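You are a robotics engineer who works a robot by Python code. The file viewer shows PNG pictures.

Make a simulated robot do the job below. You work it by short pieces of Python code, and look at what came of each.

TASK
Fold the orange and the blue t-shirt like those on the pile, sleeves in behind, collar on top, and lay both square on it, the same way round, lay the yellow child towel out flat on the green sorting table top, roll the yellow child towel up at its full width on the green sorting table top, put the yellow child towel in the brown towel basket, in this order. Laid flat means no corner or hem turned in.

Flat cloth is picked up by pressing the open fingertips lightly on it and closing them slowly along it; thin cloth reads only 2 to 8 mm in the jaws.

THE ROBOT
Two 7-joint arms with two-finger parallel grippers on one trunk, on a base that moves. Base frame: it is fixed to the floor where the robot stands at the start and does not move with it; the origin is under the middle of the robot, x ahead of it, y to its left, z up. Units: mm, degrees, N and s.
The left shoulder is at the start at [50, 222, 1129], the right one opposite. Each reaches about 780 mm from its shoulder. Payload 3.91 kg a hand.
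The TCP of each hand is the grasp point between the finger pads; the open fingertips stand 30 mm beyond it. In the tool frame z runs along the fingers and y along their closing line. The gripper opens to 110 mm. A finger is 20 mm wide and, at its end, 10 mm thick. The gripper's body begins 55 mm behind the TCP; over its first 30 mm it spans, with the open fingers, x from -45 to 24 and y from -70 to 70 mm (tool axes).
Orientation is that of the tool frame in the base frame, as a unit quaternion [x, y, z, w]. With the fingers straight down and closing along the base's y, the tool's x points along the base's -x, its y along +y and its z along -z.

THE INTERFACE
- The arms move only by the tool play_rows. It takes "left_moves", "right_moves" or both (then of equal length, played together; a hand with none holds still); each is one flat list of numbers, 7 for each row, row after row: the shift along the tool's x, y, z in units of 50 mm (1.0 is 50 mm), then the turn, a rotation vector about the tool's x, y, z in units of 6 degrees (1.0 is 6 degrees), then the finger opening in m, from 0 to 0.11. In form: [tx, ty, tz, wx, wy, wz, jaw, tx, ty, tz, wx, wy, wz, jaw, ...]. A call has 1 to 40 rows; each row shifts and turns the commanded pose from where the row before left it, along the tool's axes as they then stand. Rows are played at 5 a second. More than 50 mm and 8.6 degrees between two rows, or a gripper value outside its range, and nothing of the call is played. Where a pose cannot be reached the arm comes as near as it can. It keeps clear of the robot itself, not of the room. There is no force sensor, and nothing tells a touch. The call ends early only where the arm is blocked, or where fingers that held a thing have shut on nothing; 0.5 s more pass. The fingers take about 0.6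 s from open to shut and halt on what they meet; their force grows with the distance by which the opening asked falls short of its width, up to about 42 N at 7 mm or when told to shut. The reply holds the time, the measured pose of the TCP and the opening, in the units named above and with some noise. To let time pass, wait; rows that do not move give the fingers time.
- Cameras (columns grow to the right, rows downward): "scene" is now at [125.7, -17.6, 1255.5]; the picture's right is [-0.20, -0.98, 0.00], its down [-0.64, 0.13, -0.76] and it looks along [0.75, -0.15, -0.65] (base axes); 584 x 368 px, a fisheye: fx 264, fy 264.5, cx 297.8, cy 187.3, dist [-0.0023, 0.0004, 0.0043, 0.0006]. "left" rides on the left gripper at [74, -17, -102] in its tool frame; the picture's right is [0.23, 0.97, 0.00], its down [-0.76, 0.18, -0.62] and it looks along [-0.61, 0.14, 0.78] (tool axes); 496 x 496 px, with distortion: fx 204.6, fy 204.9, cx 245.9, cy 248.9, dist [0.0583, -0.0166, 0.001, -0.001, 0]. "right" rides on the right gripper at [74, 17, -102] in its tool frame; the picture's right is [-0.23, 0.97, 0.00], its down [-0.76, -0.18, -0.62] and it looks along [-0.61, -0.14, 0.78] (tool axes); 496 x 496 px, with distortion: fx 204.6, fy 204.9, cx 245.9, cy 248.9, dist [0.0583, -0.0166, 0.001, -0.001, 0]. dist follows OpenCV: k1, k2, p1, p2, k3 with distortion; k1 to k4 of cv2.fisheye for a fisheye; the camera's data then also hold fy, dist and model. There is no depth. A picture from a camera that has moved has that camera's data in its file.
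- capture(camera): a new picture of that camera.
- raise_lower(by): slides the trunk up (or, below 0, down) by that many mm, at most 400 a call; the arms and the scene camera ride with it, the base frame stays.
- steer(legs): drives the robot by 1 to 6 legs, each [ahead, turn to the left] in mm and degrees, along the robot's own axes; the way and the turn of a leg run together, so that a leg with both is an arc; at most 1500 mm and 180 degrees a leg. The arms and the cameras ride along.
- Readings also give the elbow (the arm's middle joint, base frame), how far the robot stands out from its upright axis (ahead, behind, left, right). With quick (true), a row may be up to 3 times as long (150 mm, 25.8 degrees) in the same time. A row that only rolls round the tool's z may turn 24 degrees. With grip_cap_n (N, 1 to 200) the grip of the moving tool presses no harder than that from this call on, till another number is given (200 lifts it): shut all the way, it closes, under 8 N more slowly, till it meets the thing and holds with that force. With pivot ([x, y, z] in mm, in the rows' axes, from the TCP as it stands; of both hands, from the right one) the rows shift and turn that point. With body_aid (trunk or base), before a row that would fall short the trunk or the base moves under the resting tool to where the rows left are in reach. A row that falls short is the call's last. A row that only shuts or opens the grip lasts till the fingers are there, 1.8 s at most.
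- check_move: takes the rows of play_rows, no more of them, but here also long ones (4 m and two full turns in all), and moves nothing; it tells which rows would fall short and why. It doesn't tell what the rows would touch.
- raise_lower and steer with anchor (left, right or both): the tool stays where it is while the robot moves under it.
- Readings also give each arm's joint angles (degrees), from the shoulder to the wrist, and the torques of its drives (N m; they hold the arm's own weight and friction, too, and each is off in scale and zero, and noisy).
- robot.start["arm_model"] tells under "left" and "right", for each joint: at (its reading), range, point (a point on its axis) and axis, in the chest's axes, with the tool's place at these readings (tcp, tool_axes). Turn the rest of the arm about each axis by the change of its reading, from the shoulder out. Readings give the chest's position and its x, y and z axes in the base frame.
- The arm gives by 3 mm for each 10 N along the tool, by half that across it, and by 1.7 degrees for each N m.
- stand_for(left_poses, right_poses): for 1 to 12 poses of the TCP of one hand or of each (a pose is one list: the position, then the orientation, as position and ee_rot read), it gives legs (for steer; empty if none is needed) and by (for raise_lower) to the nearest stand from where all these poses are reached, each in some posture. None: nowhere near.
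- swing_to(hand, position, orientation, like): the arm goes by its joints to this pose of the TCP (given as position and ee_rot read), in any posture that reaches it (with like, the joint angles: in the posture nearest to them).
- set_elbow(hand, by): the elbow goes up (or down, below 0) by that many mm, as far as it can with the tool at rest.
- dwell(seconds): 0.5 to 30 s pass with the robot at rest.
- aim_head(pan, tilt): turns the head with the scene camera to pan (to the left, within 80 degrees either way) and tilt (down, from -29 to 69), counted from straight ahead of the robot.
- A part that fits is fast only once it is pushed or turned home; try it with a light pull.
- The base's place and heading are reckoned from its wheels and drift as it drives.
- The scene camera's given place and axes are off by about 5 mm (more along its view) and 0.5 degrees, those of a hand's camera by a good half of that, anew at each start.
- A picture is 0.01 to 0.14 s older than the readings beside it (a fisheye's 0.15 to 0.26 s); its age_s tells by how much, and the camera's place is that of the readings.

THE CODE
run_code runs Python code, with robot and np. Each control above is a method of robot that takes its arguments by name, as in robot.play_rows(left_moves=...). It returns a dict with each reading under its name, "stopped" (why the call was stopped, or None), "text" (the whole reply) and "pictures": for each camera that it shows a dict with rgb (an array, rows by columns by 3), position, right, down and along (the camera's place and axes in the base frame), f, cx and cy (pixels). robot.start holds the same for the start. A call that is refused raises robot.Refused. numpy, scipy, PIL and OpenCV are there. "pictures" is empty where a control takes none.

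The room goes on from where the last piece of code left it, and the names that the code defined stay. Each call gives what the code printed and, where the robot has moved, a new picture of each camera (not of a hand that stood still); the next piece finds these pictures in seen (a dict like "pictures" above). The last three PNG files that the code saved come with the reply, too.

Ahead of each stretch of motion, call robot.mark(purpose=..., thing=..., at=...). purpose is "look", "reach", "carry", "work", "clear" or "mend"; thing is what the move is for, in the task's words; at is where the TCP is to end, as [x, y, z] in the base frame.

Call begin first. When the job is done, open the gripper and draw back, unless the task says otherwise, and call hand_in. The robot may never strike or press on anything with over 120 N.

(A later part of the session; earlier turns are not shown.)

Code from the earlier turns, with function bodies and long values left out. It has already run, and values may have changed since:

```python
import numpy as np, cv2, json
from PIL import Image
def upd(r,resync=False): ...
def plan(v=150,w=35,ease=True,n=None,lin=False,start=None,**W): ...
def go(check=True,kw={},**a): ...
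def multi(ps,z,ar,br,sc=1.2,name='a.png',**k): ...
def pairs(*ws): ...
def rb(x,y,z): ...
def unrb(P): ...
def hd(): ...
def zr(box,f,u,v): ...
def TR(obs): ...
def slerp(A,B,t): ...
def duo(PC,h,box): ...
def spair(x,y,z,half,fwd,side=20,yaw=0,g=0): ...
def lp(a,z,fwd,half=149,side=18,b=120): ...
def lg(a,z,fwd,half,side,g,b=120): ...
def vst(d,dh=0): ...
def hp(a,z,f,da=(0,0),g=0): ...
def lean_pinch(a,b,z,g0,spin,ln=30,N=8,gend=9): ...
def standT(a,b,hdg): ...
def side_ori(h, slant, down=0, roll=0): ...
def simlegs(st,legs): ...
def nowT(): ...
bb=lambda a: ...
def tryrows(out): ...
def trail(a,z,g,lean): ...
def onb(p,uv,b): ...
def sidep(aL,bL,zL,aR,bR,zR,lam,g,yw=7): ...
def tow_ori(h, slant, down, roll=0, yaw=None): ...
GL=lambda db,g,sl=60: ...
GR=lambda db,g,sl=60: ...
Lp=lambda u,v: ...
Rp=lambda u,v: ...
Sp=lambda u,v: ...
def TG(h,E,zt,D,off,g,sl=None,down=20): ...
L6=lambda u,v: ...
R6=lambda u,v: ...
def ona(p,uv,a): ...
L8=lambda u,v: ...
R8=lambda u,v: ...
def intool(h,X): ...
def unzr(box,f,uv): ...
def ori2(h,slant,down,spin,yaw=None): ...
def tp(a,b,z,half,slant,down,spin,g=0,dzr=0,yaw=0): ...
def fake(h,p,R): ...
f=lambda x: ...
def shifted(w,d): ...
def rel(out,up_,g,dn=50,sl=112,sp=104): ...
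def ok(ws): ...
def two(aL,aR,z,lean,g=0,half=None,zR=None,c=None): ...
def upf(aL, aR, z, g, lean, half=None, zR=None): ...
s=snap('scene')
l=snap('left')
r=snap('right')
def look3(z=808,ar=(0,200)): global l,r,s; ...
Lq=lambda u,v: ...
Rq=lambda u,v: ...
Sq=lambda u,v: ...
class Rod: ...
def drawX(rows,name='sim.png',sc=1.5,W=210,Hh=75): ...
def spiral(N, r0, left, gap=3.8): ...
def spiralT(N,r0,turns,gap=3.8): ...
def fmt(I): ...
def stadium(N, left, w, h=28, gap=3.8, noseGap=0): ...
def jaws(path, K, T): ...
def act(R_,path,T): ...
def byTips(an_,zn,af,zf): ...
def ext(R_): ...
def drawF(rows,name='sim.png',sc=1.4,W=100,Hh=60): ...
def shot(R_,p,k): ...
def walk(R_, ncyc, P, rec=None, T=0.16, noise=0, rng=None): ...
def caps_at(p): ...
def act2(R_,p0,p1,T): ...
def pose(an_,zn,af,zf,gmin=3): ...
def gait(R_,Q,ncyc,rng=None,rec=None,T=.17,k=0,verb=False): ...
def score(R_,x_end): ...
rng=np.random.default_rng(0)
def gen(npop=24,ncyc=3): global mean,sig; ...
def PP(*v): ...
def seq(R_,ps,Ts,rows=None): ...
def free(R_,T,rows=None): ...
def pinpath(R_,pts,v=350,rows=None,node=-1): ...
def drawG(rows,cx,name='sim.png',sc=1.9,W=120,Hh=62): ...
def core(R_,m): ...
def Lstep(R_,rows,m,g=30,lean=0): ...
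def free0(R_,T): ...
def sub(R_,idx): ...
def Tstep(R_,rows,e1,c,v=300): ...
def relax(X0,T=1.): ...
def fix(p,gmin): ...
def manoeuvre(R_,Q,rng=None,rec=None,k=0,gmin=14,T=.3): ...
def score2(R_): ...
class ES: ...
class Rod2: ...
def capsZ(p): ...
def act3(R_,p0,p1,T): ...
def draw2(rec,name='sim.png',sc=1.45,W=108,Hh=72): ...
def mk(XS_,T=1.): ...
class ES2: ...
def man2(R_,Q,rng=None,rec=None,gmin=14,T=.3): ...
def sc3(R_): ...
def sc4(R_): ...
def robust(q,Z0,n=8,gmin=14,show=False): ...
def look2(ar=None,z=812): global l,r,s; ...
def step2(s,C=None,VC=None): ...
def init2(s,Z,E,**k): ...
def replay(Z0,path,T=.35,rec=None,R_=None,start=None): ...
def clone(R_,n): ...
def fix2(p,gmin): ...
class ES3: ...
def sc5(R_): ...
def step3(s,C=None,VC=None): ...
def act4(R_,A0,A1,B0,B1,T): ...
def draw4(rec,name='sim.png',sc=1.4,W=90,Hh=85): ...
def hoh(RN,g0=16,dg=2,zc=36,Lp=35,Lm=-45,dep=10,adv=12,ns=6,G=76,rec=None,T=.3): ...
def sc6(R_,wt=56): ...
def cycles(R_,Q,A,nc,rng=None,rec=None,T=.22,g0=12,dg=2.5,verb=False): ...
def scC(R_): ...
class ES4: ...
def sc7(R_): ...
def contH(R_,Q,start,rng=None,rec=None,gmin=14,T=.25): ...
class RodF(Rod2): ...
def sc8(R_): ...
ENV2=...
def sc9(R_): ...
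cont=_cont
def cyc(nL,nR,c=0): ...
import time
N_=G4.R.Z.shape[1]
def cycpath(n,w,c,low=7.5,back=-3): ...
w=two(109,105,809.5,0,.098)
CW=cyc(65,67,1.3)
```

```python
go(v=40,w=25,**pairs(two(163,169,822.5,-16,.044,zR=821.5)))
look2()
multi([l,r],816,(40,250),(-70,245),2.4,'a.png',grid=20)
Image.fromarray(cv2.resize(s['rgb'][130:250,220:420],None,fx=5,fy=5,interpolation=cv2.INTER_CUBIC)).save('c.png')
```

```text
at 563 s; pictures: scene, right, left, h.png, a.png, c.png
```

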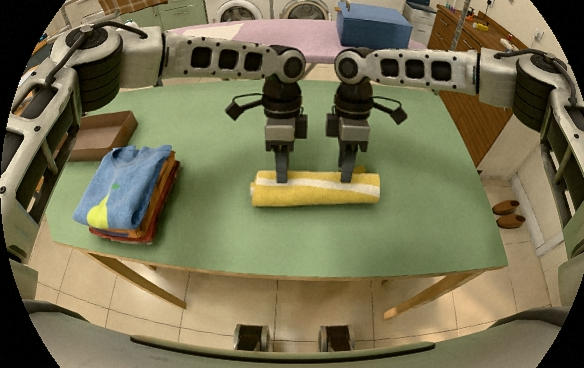

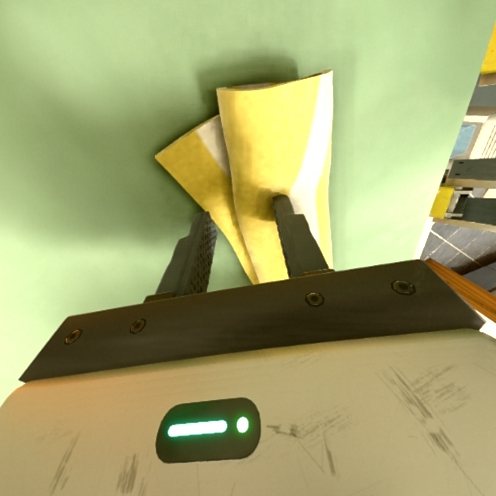

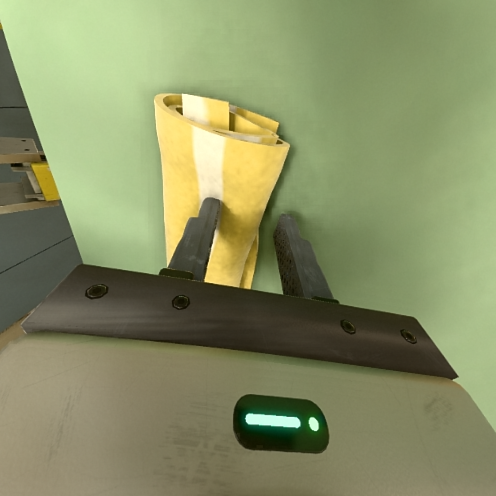

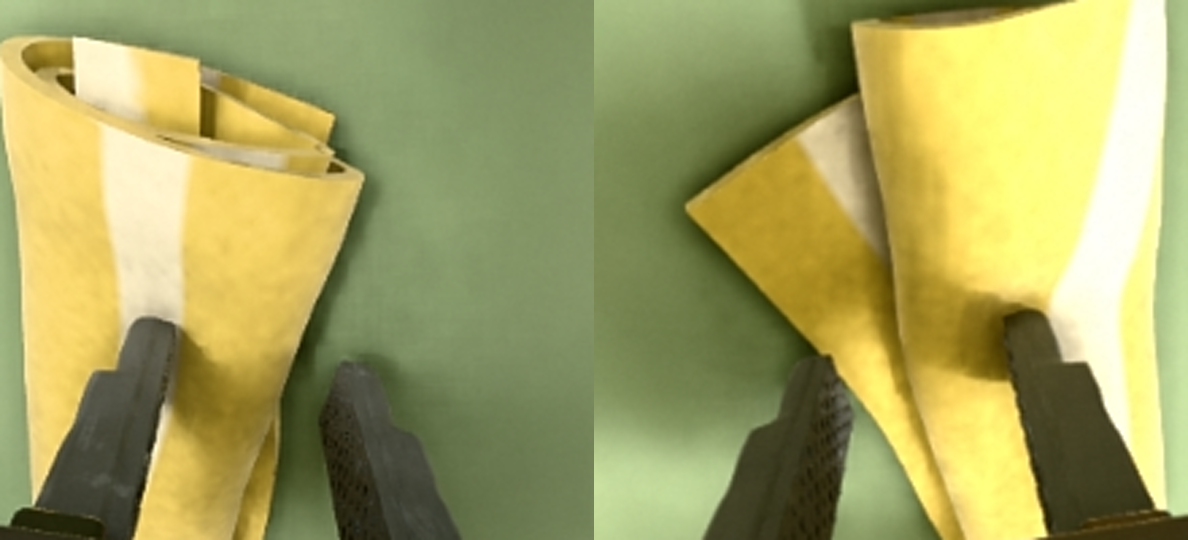

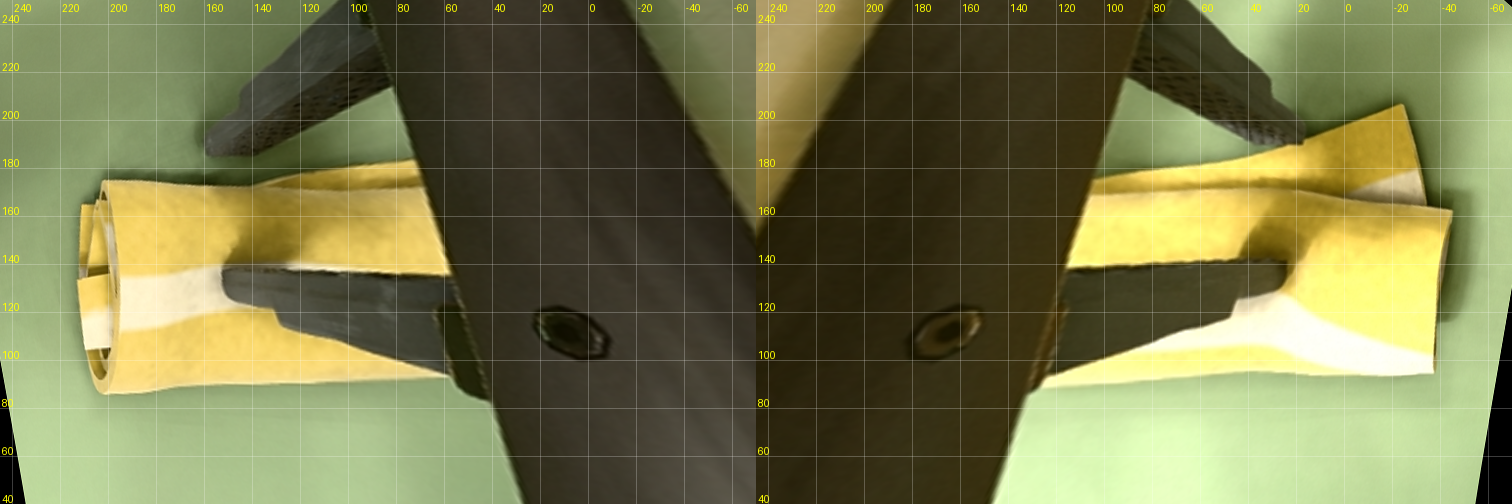

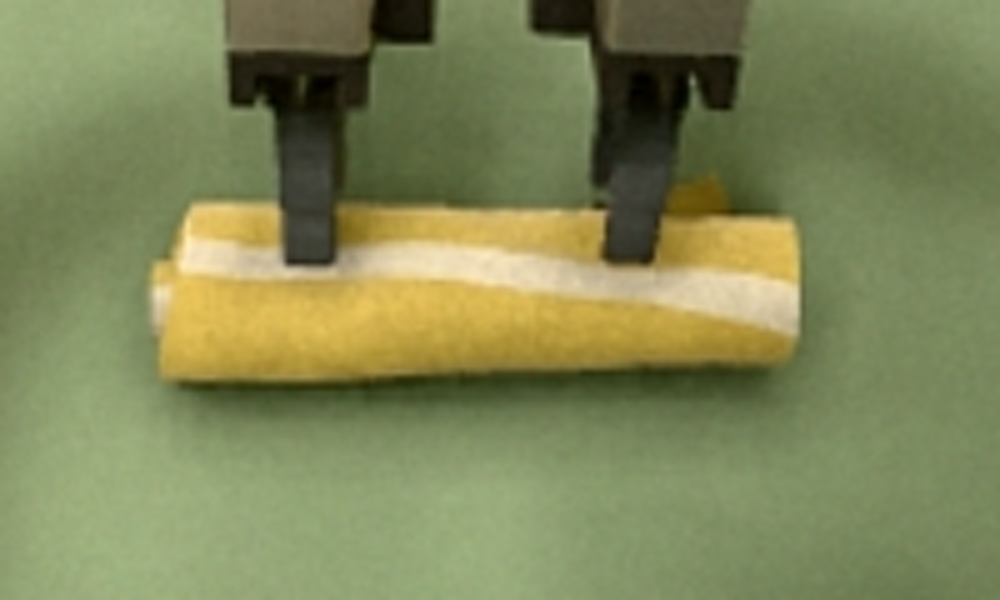

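```python
go(v=40,w=25,**pairs(two(198,208,819.5,-4,.058,zR=818.5)))
look2()
multi([l,r],816,(40,250),(-70,245),2.4,'a.png',grid=20)
Image.fromarray(cv2.resize(s['rgb'][130:250,220:420],None,fx=5,fy=5,interpolation=cv2.INTER_CUBIC)).save('c.png')
```

```text
at 565 s; pictures: scene, right, left, h.png, a.png, c.png
```

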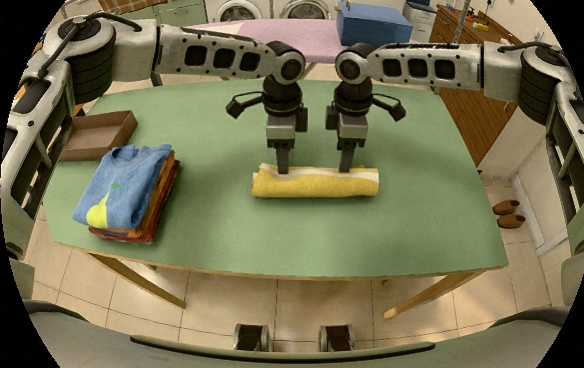

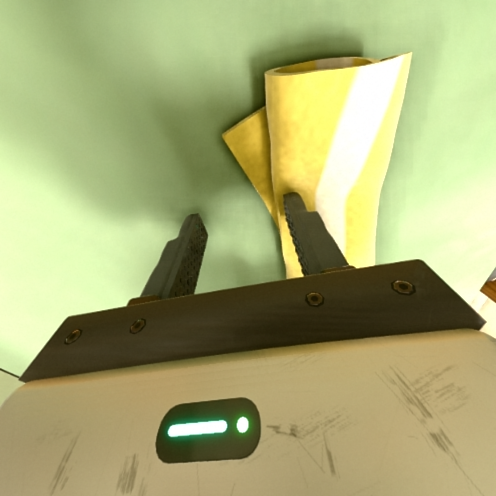

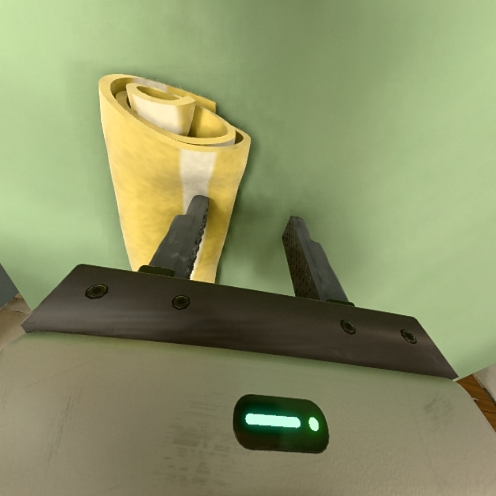

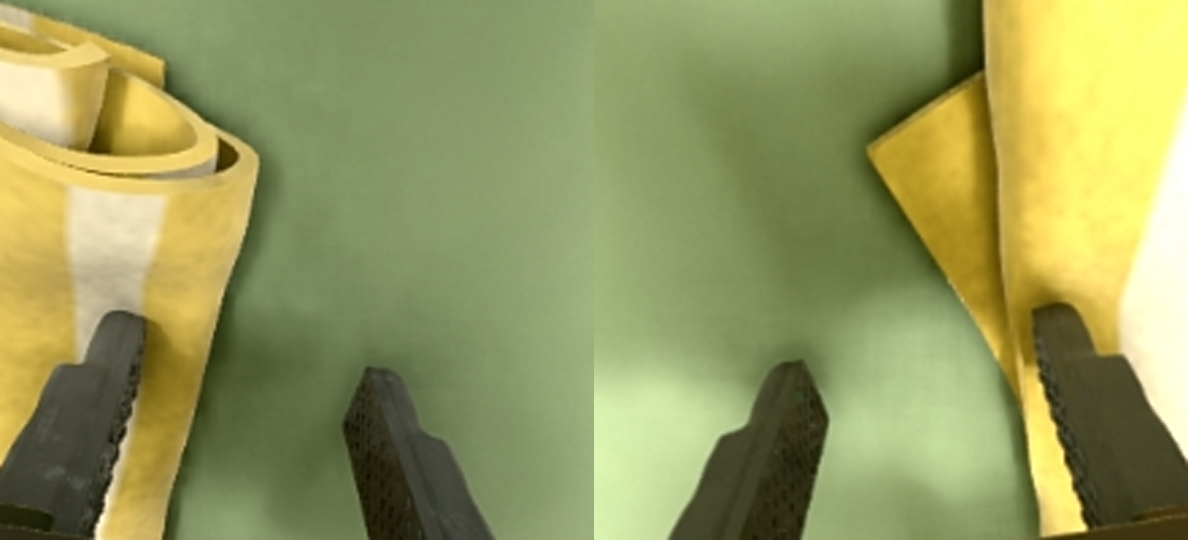

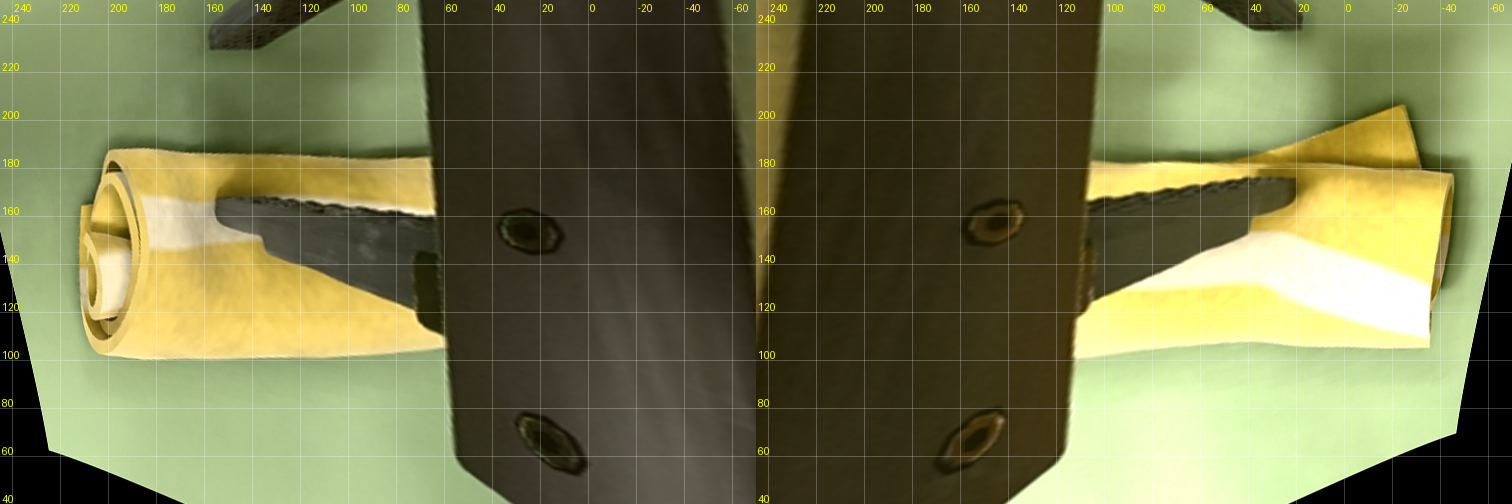

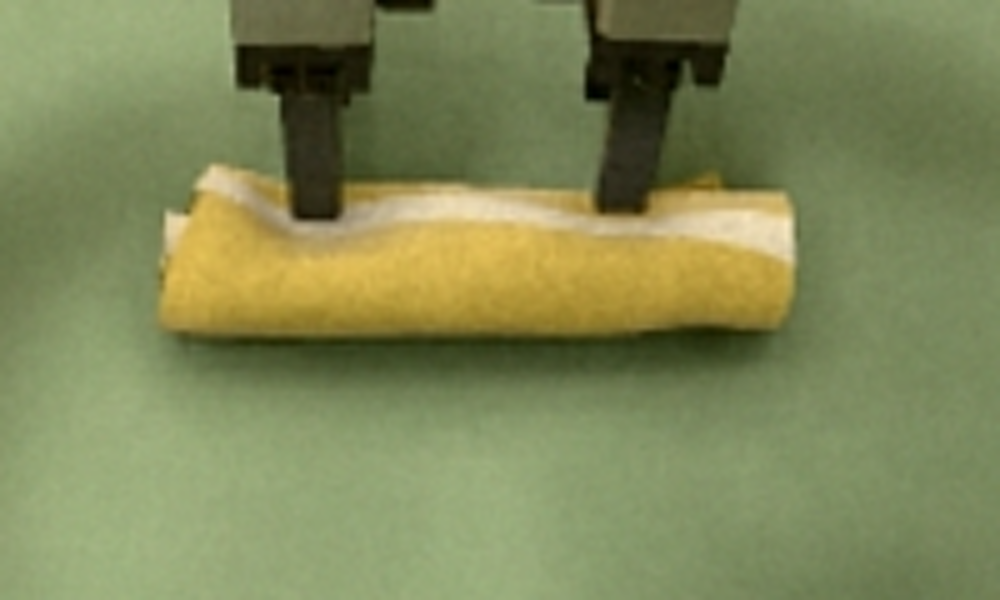

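```python
Image.fromarray(np.hstack([cv2.resize(l['rgb'][55:215,85:265],None,fx=4,fy=4,interpolation=cv2.INTER_CUBIC),cv2.resize(r['rgb'][35:195,225:425],None,fx=4,fy=4,interpolation=cv2.INTER_CUBIC)])).save('b.png')
```

```text
at 565 s; pictures: b.png
```

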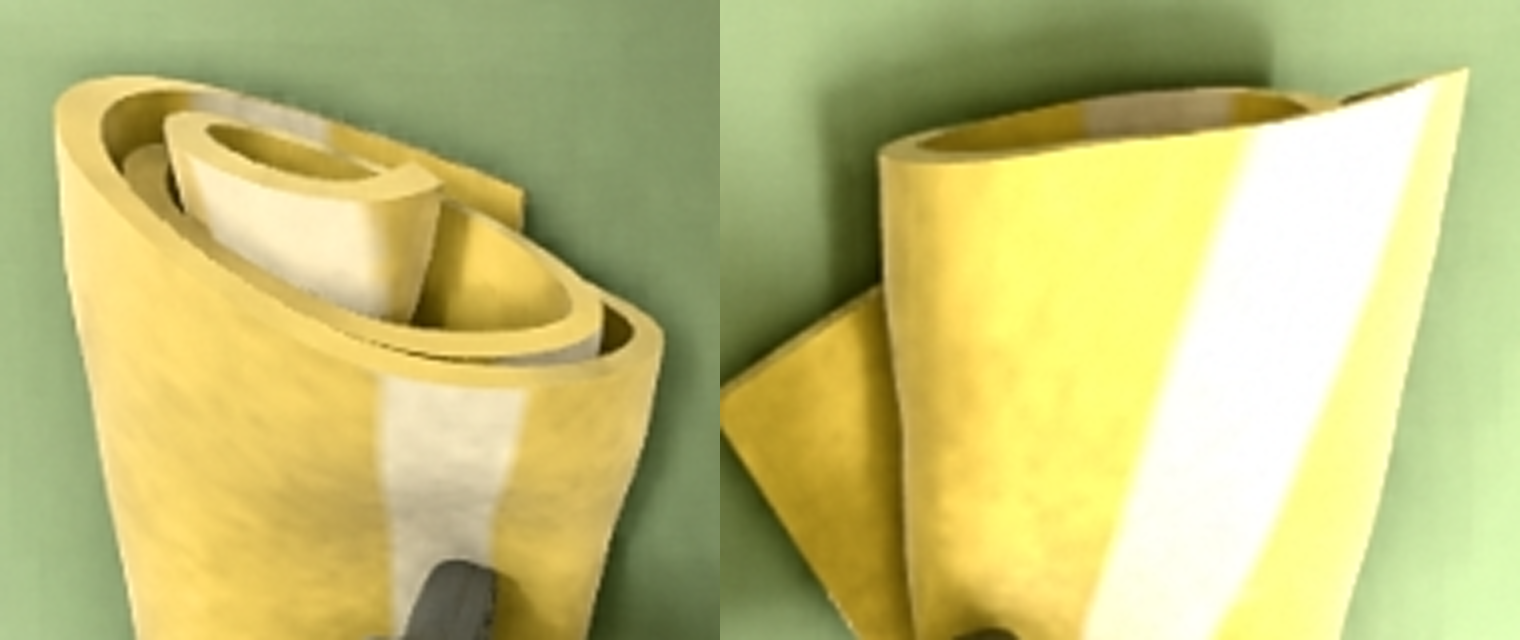

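```python
w=two(146,146,852,0,.102)
robot.mark(purpose='reach',thing='yellow child towel',at=[round(float(x)) for x in w[0][0]])
go(v=60,w=25,**pairs(two(202,212,846,-3,.06),two(175,180,858,0,.09),w))
upd(robot.dwell(seconds=.6))
look2()
multi([l,r],816,(40,250),(-70,245),2.4,'a.png',grid=20)
Image.fromarray(cv2.resize(s['rgb'][130:250,220:420],None,fx=5,fy=5,interpolation=cv2.INTER_CUBIC)).save('c.png')
```

```text
at 568 s; pictures: scene, right, left, h.png, a.png, c.png
```

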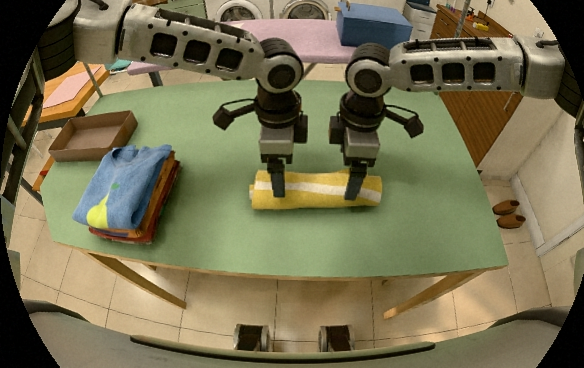

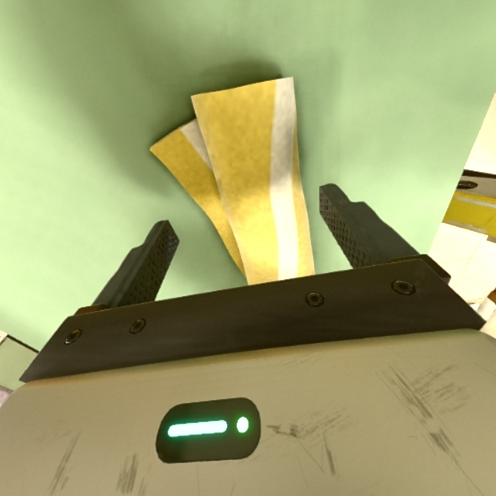

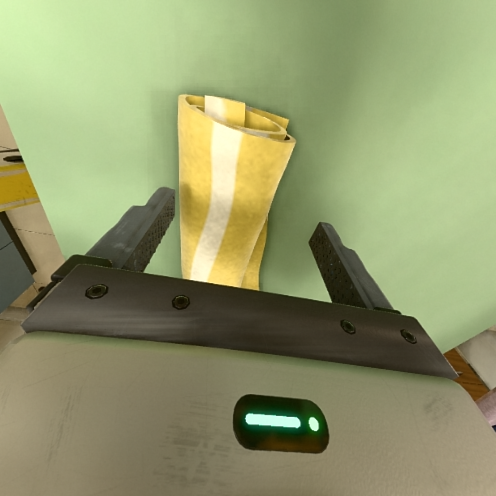

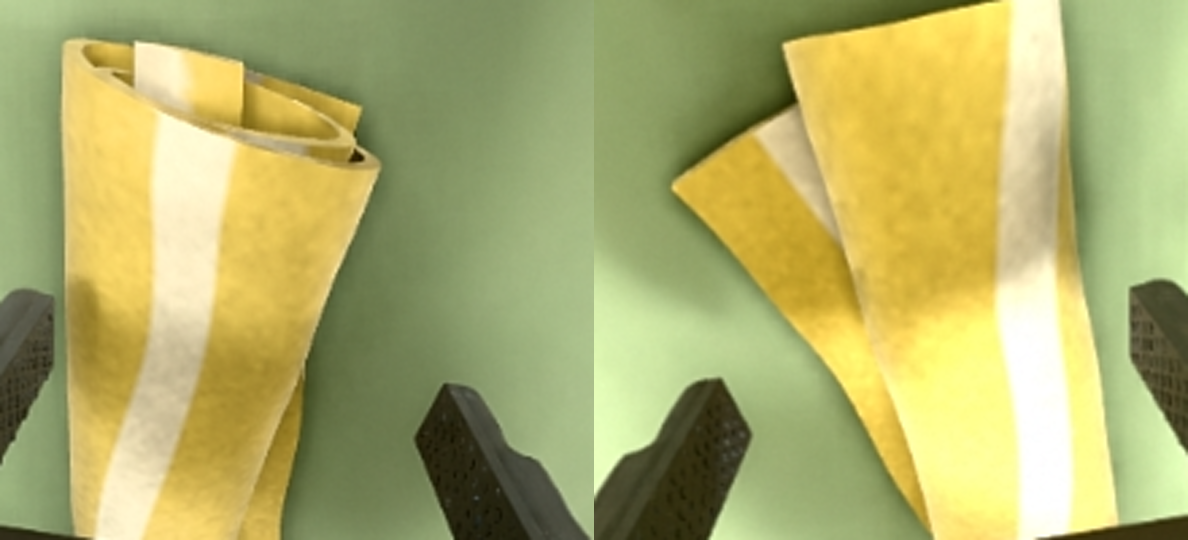

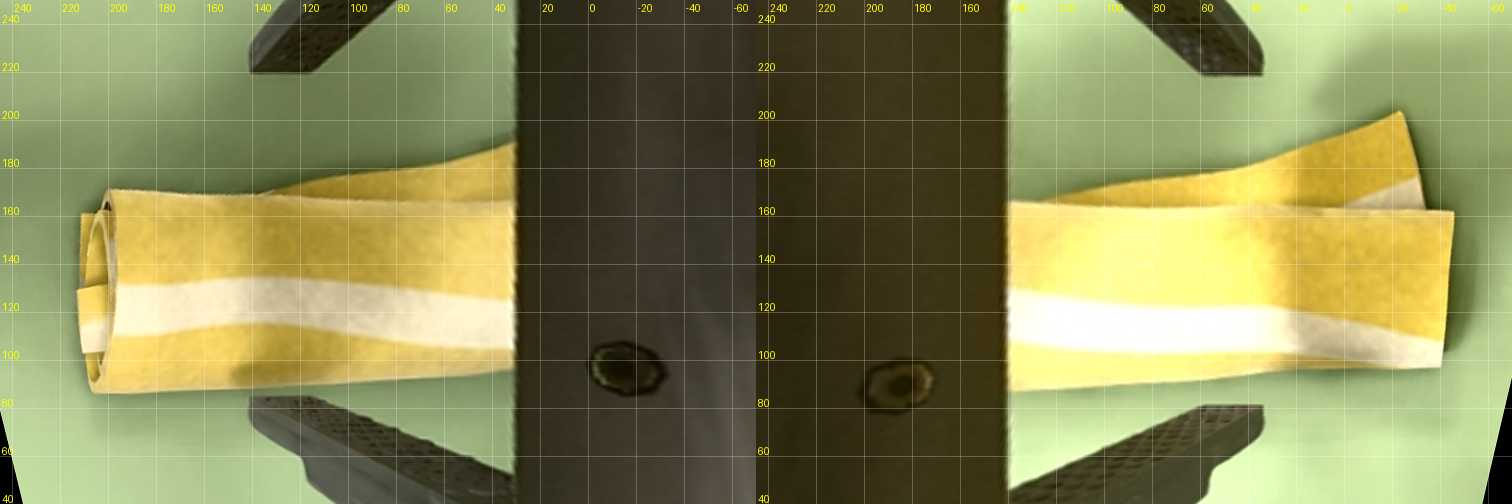

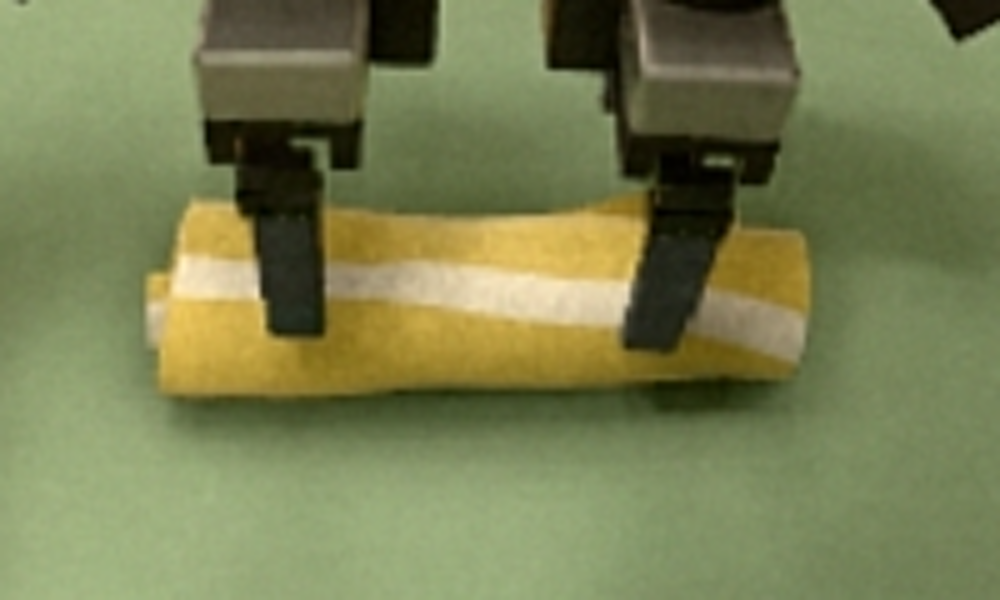

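```python
XS_=[stadium(N_,66,80,30),stadium(N_,76,70,34),stadium(N_,64,80,32,noseGap=3),stadium(N_,80,72,32,noseGap=2)]
Zs=mk(XS_,.8)
RB=Rod2(np.tile(Zs,(2,1)),np.r_[ENV2,ENV2[::-1]]);RB.run(.2)
def scF(R_):
    n,w,h=R_.ext();tu,wig=R_.turns();rem=R_.Z[1::2,-1].real-n
    return np.nan_to_num(.6*tu-.5*wig-.035*np.maximum(0,w-58)-.02*np.maximum(0,np.abs(rem-45)-12),nan=-2)
class ES5:
    def __init__(s,mean,sig,R_,start): s.mean=np.array(mean,float).ravel();s.sig=np.tile(np.array(sig,float),len(s.mean)//4);s.R=R_;s.start=start
    def gen(s,npop=16):
        Q=s.mean+s.sig*rng.normal(size=(npop,len(s.mean)));Q[0]=s.mean;m=s.R.K//2
        R_=clone(s.R,npop);cont(R_,np.repeat(Q,m,0),s.start,rng,gmin=16,T=.25)
        S=scF(R_).reshape(npop,-1);J=S.mean(1)*.8+S.min(1)*.2;o=np.argsort(-J)[:5];wt=np.log(5.5)-np.log(np.arange(1,6));wt/=wt.sum()
        d=Q[o]-s.mean;s.mean=s.mean+wt@d;s.sig=np.sqrt(.88*s.sig**2+.12*(wt@d**2));print('%.2f/%.2f'%(J[0],J[o[0]]),end=' ')
    def show(s,q=None,name='sim.png'):
        q=s.mean if q is None else np.ravel(q).astype(float);R_=clone(s.R,1);m=R_.K//2;rec=[]
        cont(R_,np.tile(q,(m,1)),s.start,None,rec,gmin=16,T=.3);print('\n',R_.txt(),scF(R_).mean().round(2));draw4(rec,name,sc=1.3,W=110,Hh=70)
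        print(np.array([fix2(p[:,None],16)[:,0] for p in q.reshape(-1,4)]).round(0).astype(int).tolist())
print('now',scF(RB).mean())
P0=cycpath(0,78,1.3)
G5=ES5(P0[1:],(8,3,7,5),RB,(39,7,0,96));t0=time.time();G5.show();print(time.time()-t0)
t0=time.time();G5.gen();print(time.time()-t0)
```

```text
2.01/79x30/108 2.49/68x35/97 2.01/79x30/109 2.46/68x38/110
now -0.2615359

 2.52/81x30/46 3.01/67x38/59 2.53/79x30/46 2.56/74x35/64 2.53/79x31/44 3.00/66x40/48 2.51/81x29/46 2.47/76x33/52 0.84
[[-3, 8, 4, 58], [11, 28, 26, 43], [40, 29, -33, 24], [64, 23, -29, 29], [137, 23, -2, 58]]
1.336207628250122
0.81/0.81 5.6124043464660645
at 568 s; pictures: sim.png
```

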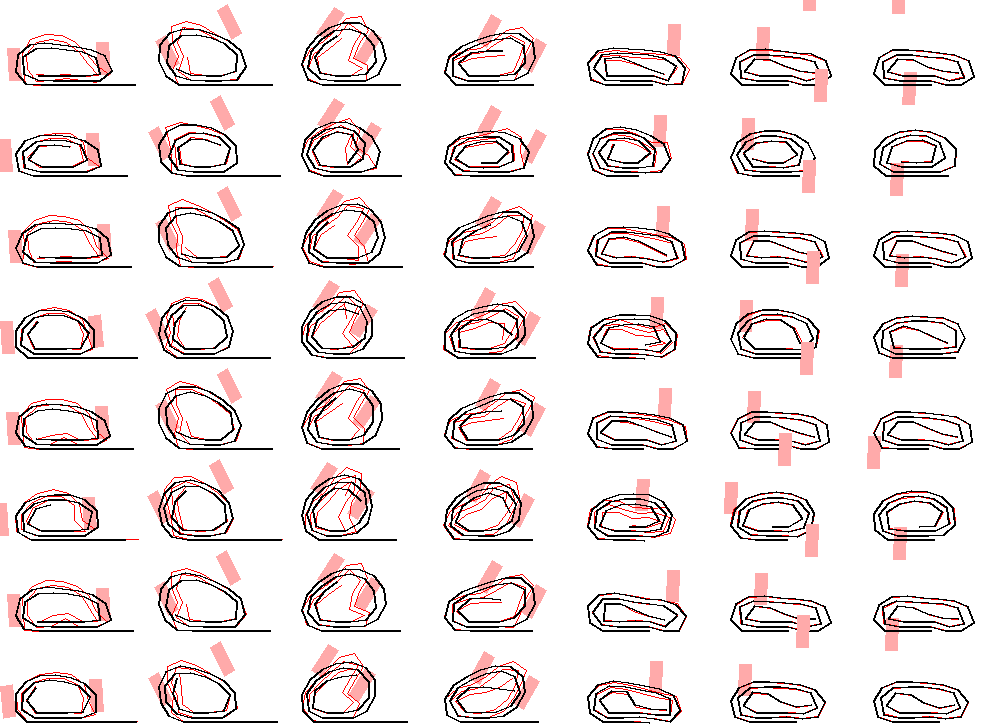

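```python
t0=time.time()
while time.time()-t0<100: G5.gen()
G5.show()
```

```text
0.65/0.79 0.80/0.85 0.82/0.93 0.89/0.89 0.88/0.90 0.90/0.90 0.87/0.87 0.91/0.91 0.87/0.91 0.88/0.93 0.95/0.95 0.95/0.95 0.94/0.98 0.96/0.96 0.94/0.96 0.93/0.93 0.93/0.93 0.92/0.95 0.90/0.92 
 2.51/80x32/58 3.01/66x38/60 2.52/79x31/40 3.03/67x37/33 2.57/78x32/47 3.06/68x37/30 2.55/79x30/47 3.04/70x35/34 1.03
[[-3, 9, -2, 51], [9, 34, 34, 48], [57, 30, -43, 26], [86, 22, -23, 36], [148, 24, -9, 60]]
at 568 s; pictures: sim.png
```

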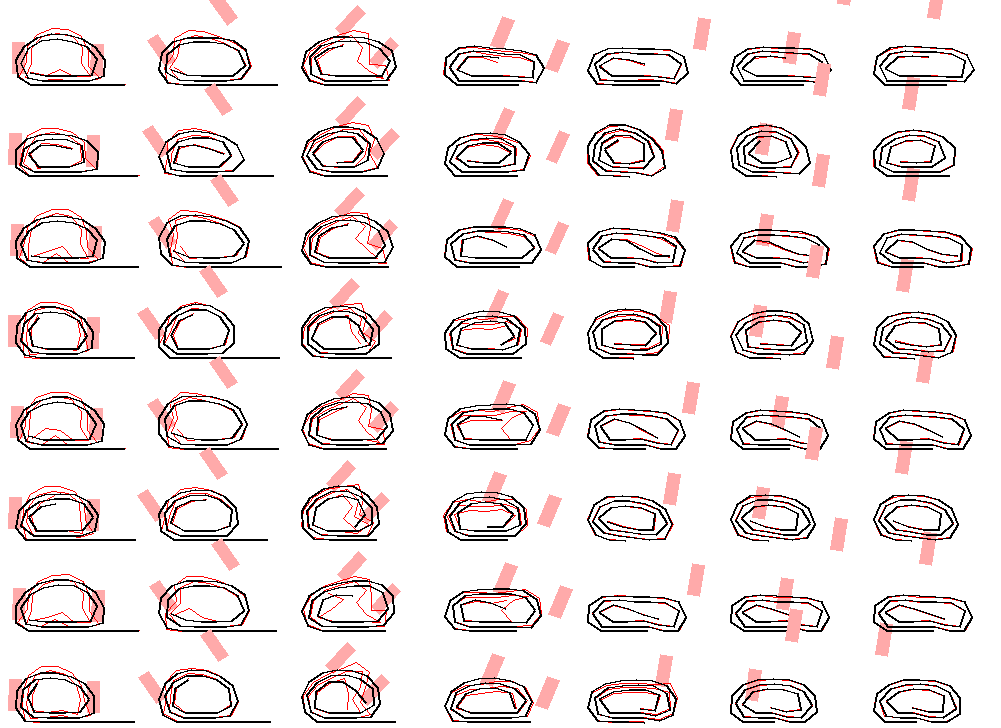

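```python
CT=85;HR=65
w=two(130,131,809.5,0,.098)
robot.mark(purpose='reach',thing='yellow child towel',at=[round(float(x)) for x in w[0][0]])
go(v=60,**pairs(two(130,131,838,0,.1),w))
CW=cyc(91,95,1.3)
robot.mark(purpose='work',thing='yellow child towel',at=[round(float(x)) for x in CW[4][0][0]])
go(v=40,**pairs(CW[0]))
go(v=40,w=28,**pairs(CW[1]))
look2()
multi([l,r],816,(20,230),(-70,245),2.4,'a.png',grid=20)
print(tryrows(plan(v=50,w=33,lin=True,**pairs(CW[2],CW[3]))))
```

```text
every row is in reach
at 573 s; pictures: scene, right, left, h.png, a.png
```

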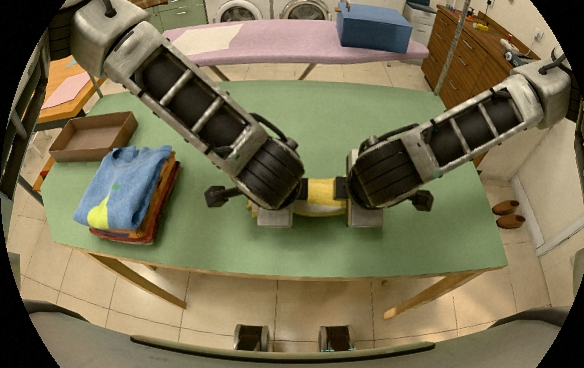

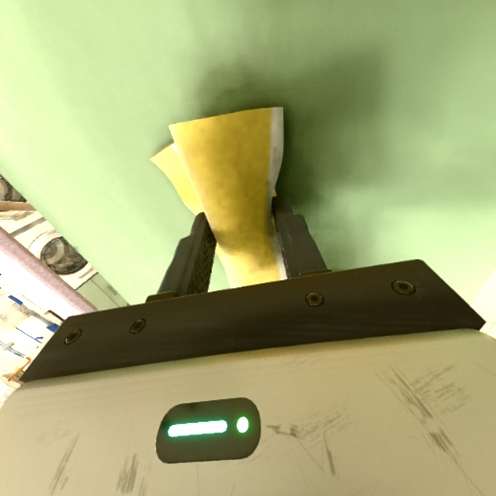

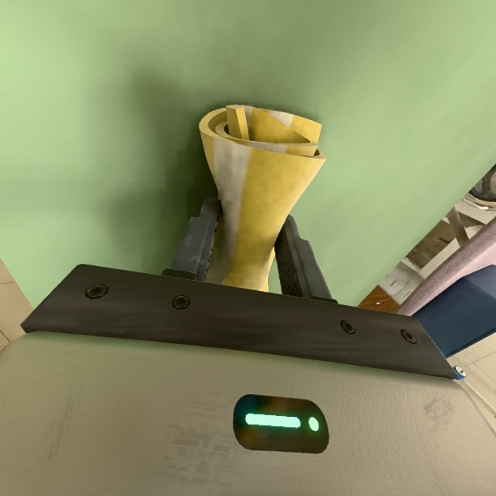

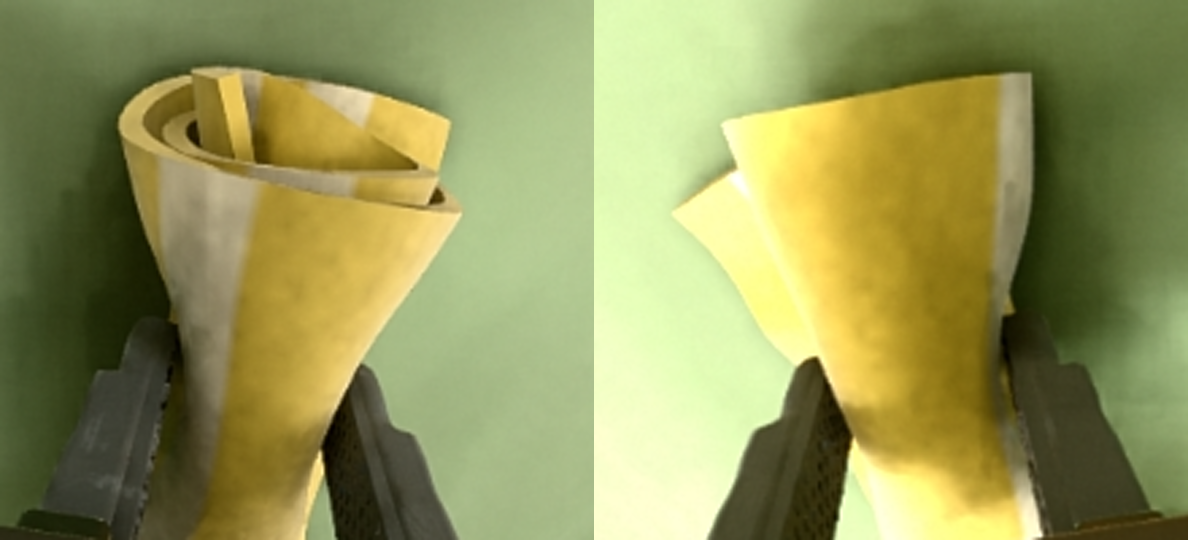

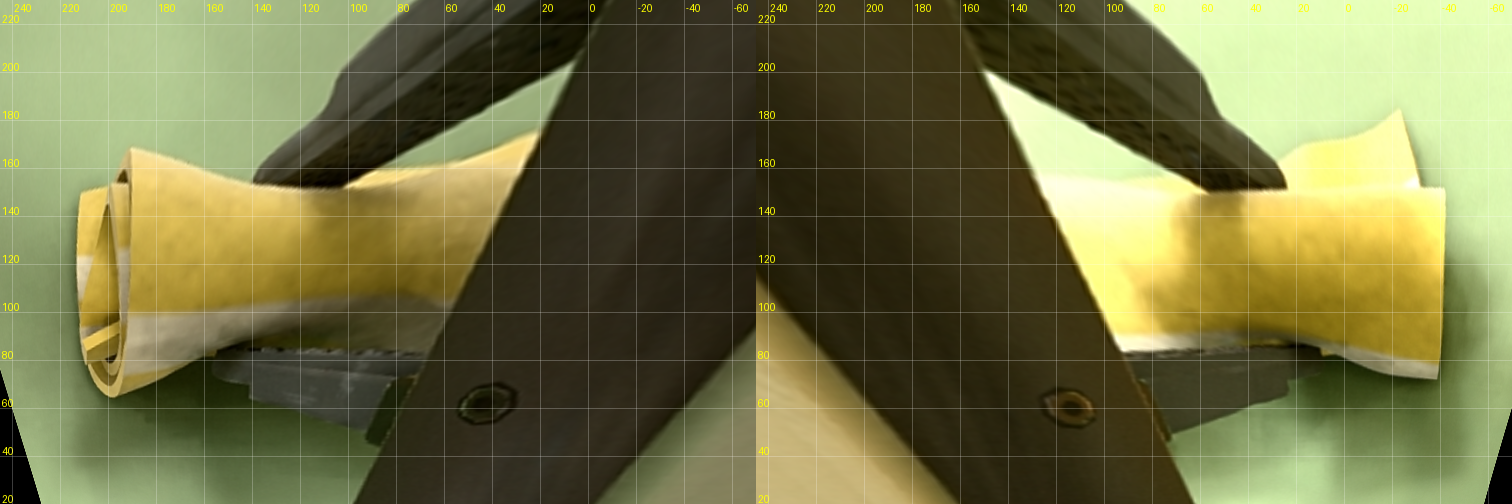

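```python
go(v=50,w=33,lin=True,**pairs(CW[2],CW[3],two(190,196,822.5,-16,.044,zR=821.5)))
look2()
multi([l,r],816,(40,250),(-70,245),2.4,'a.png',grid=20)
Image.fromarray(cv2.resize(s['rgb'][130:250,220:420],None,fx=5,fy=5,interpolation=cv2.INTER_CUBIC)).save('c.png')
```

```text
at 577 s; pictures: scene, right, left, h.png, a.png, c.png
```

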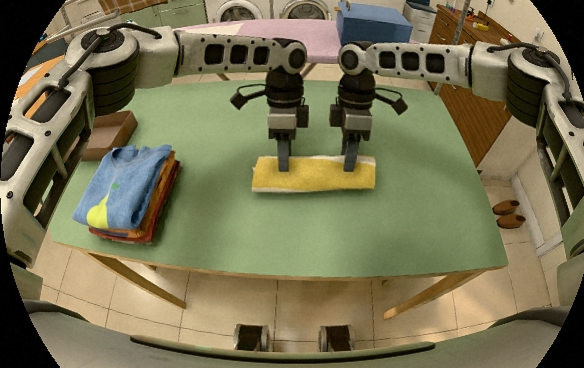

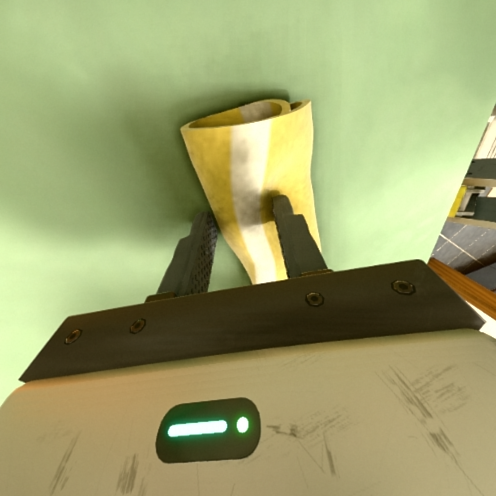

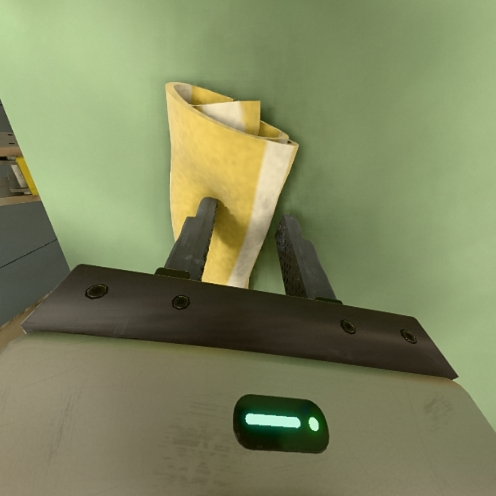

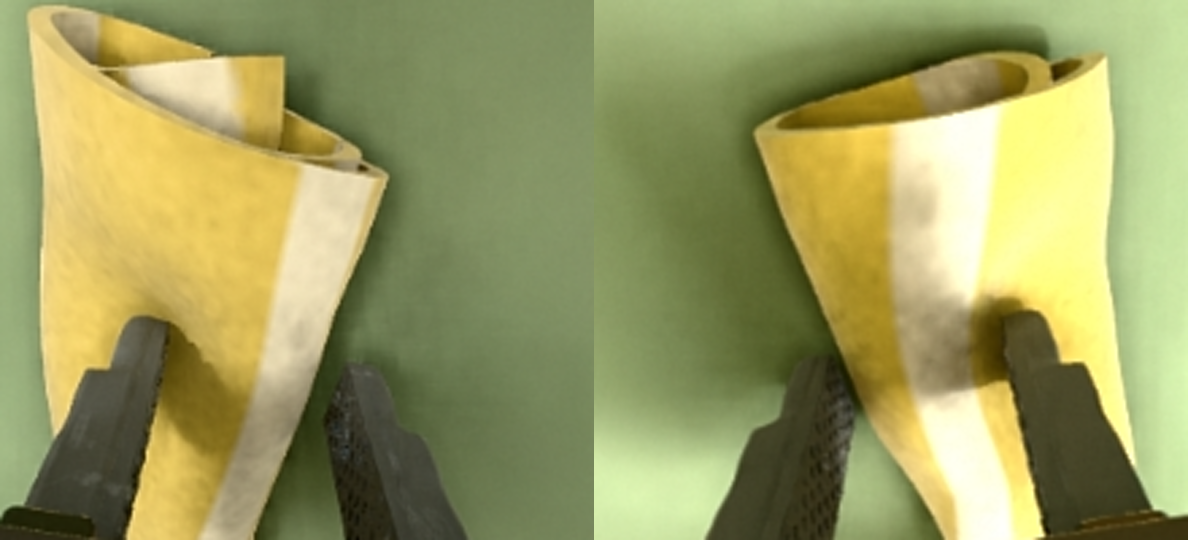

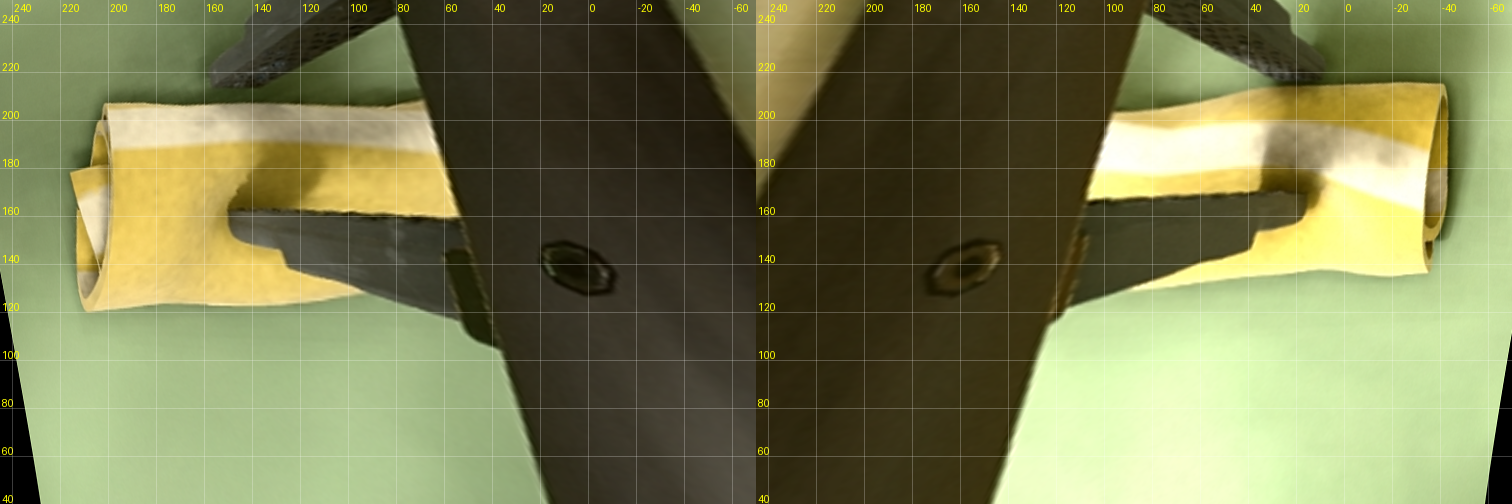

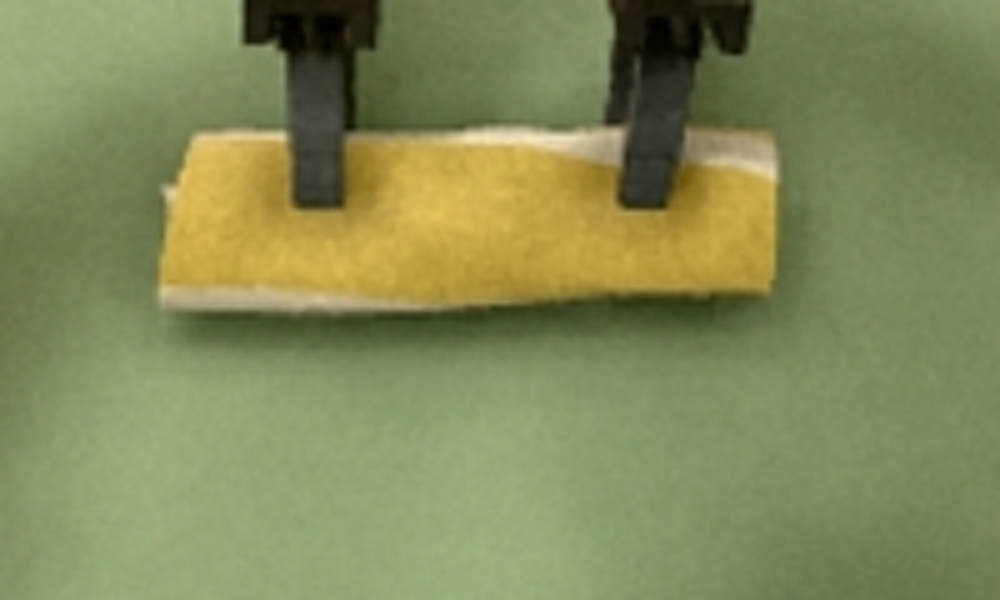

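```python
w=two(178,184,880,0,.102)
robot.mark(purpose='clear',thing='yellow child towel',at=[round(float(x)) for x in w[0][0]])
go(v=45,w=25,**pairs(two(199,205,830,-12,.054),two(200,206,852,-7,.07),w))
upd(robot.dwell(seconds=2))
look2()
multi([l,r],816,(40,250),(-70,245),2.4,'a.png',grid=20)
Image.fromarray(cv2.resize(s['rgb'][130:250,220:420],None,fx=5,fy=5,interpolation=cv2.INTER_CUBIC)).save('c.png')
```

```text
at 581 s; pictures: scene, right, left, h.png, a.png, c.png
```

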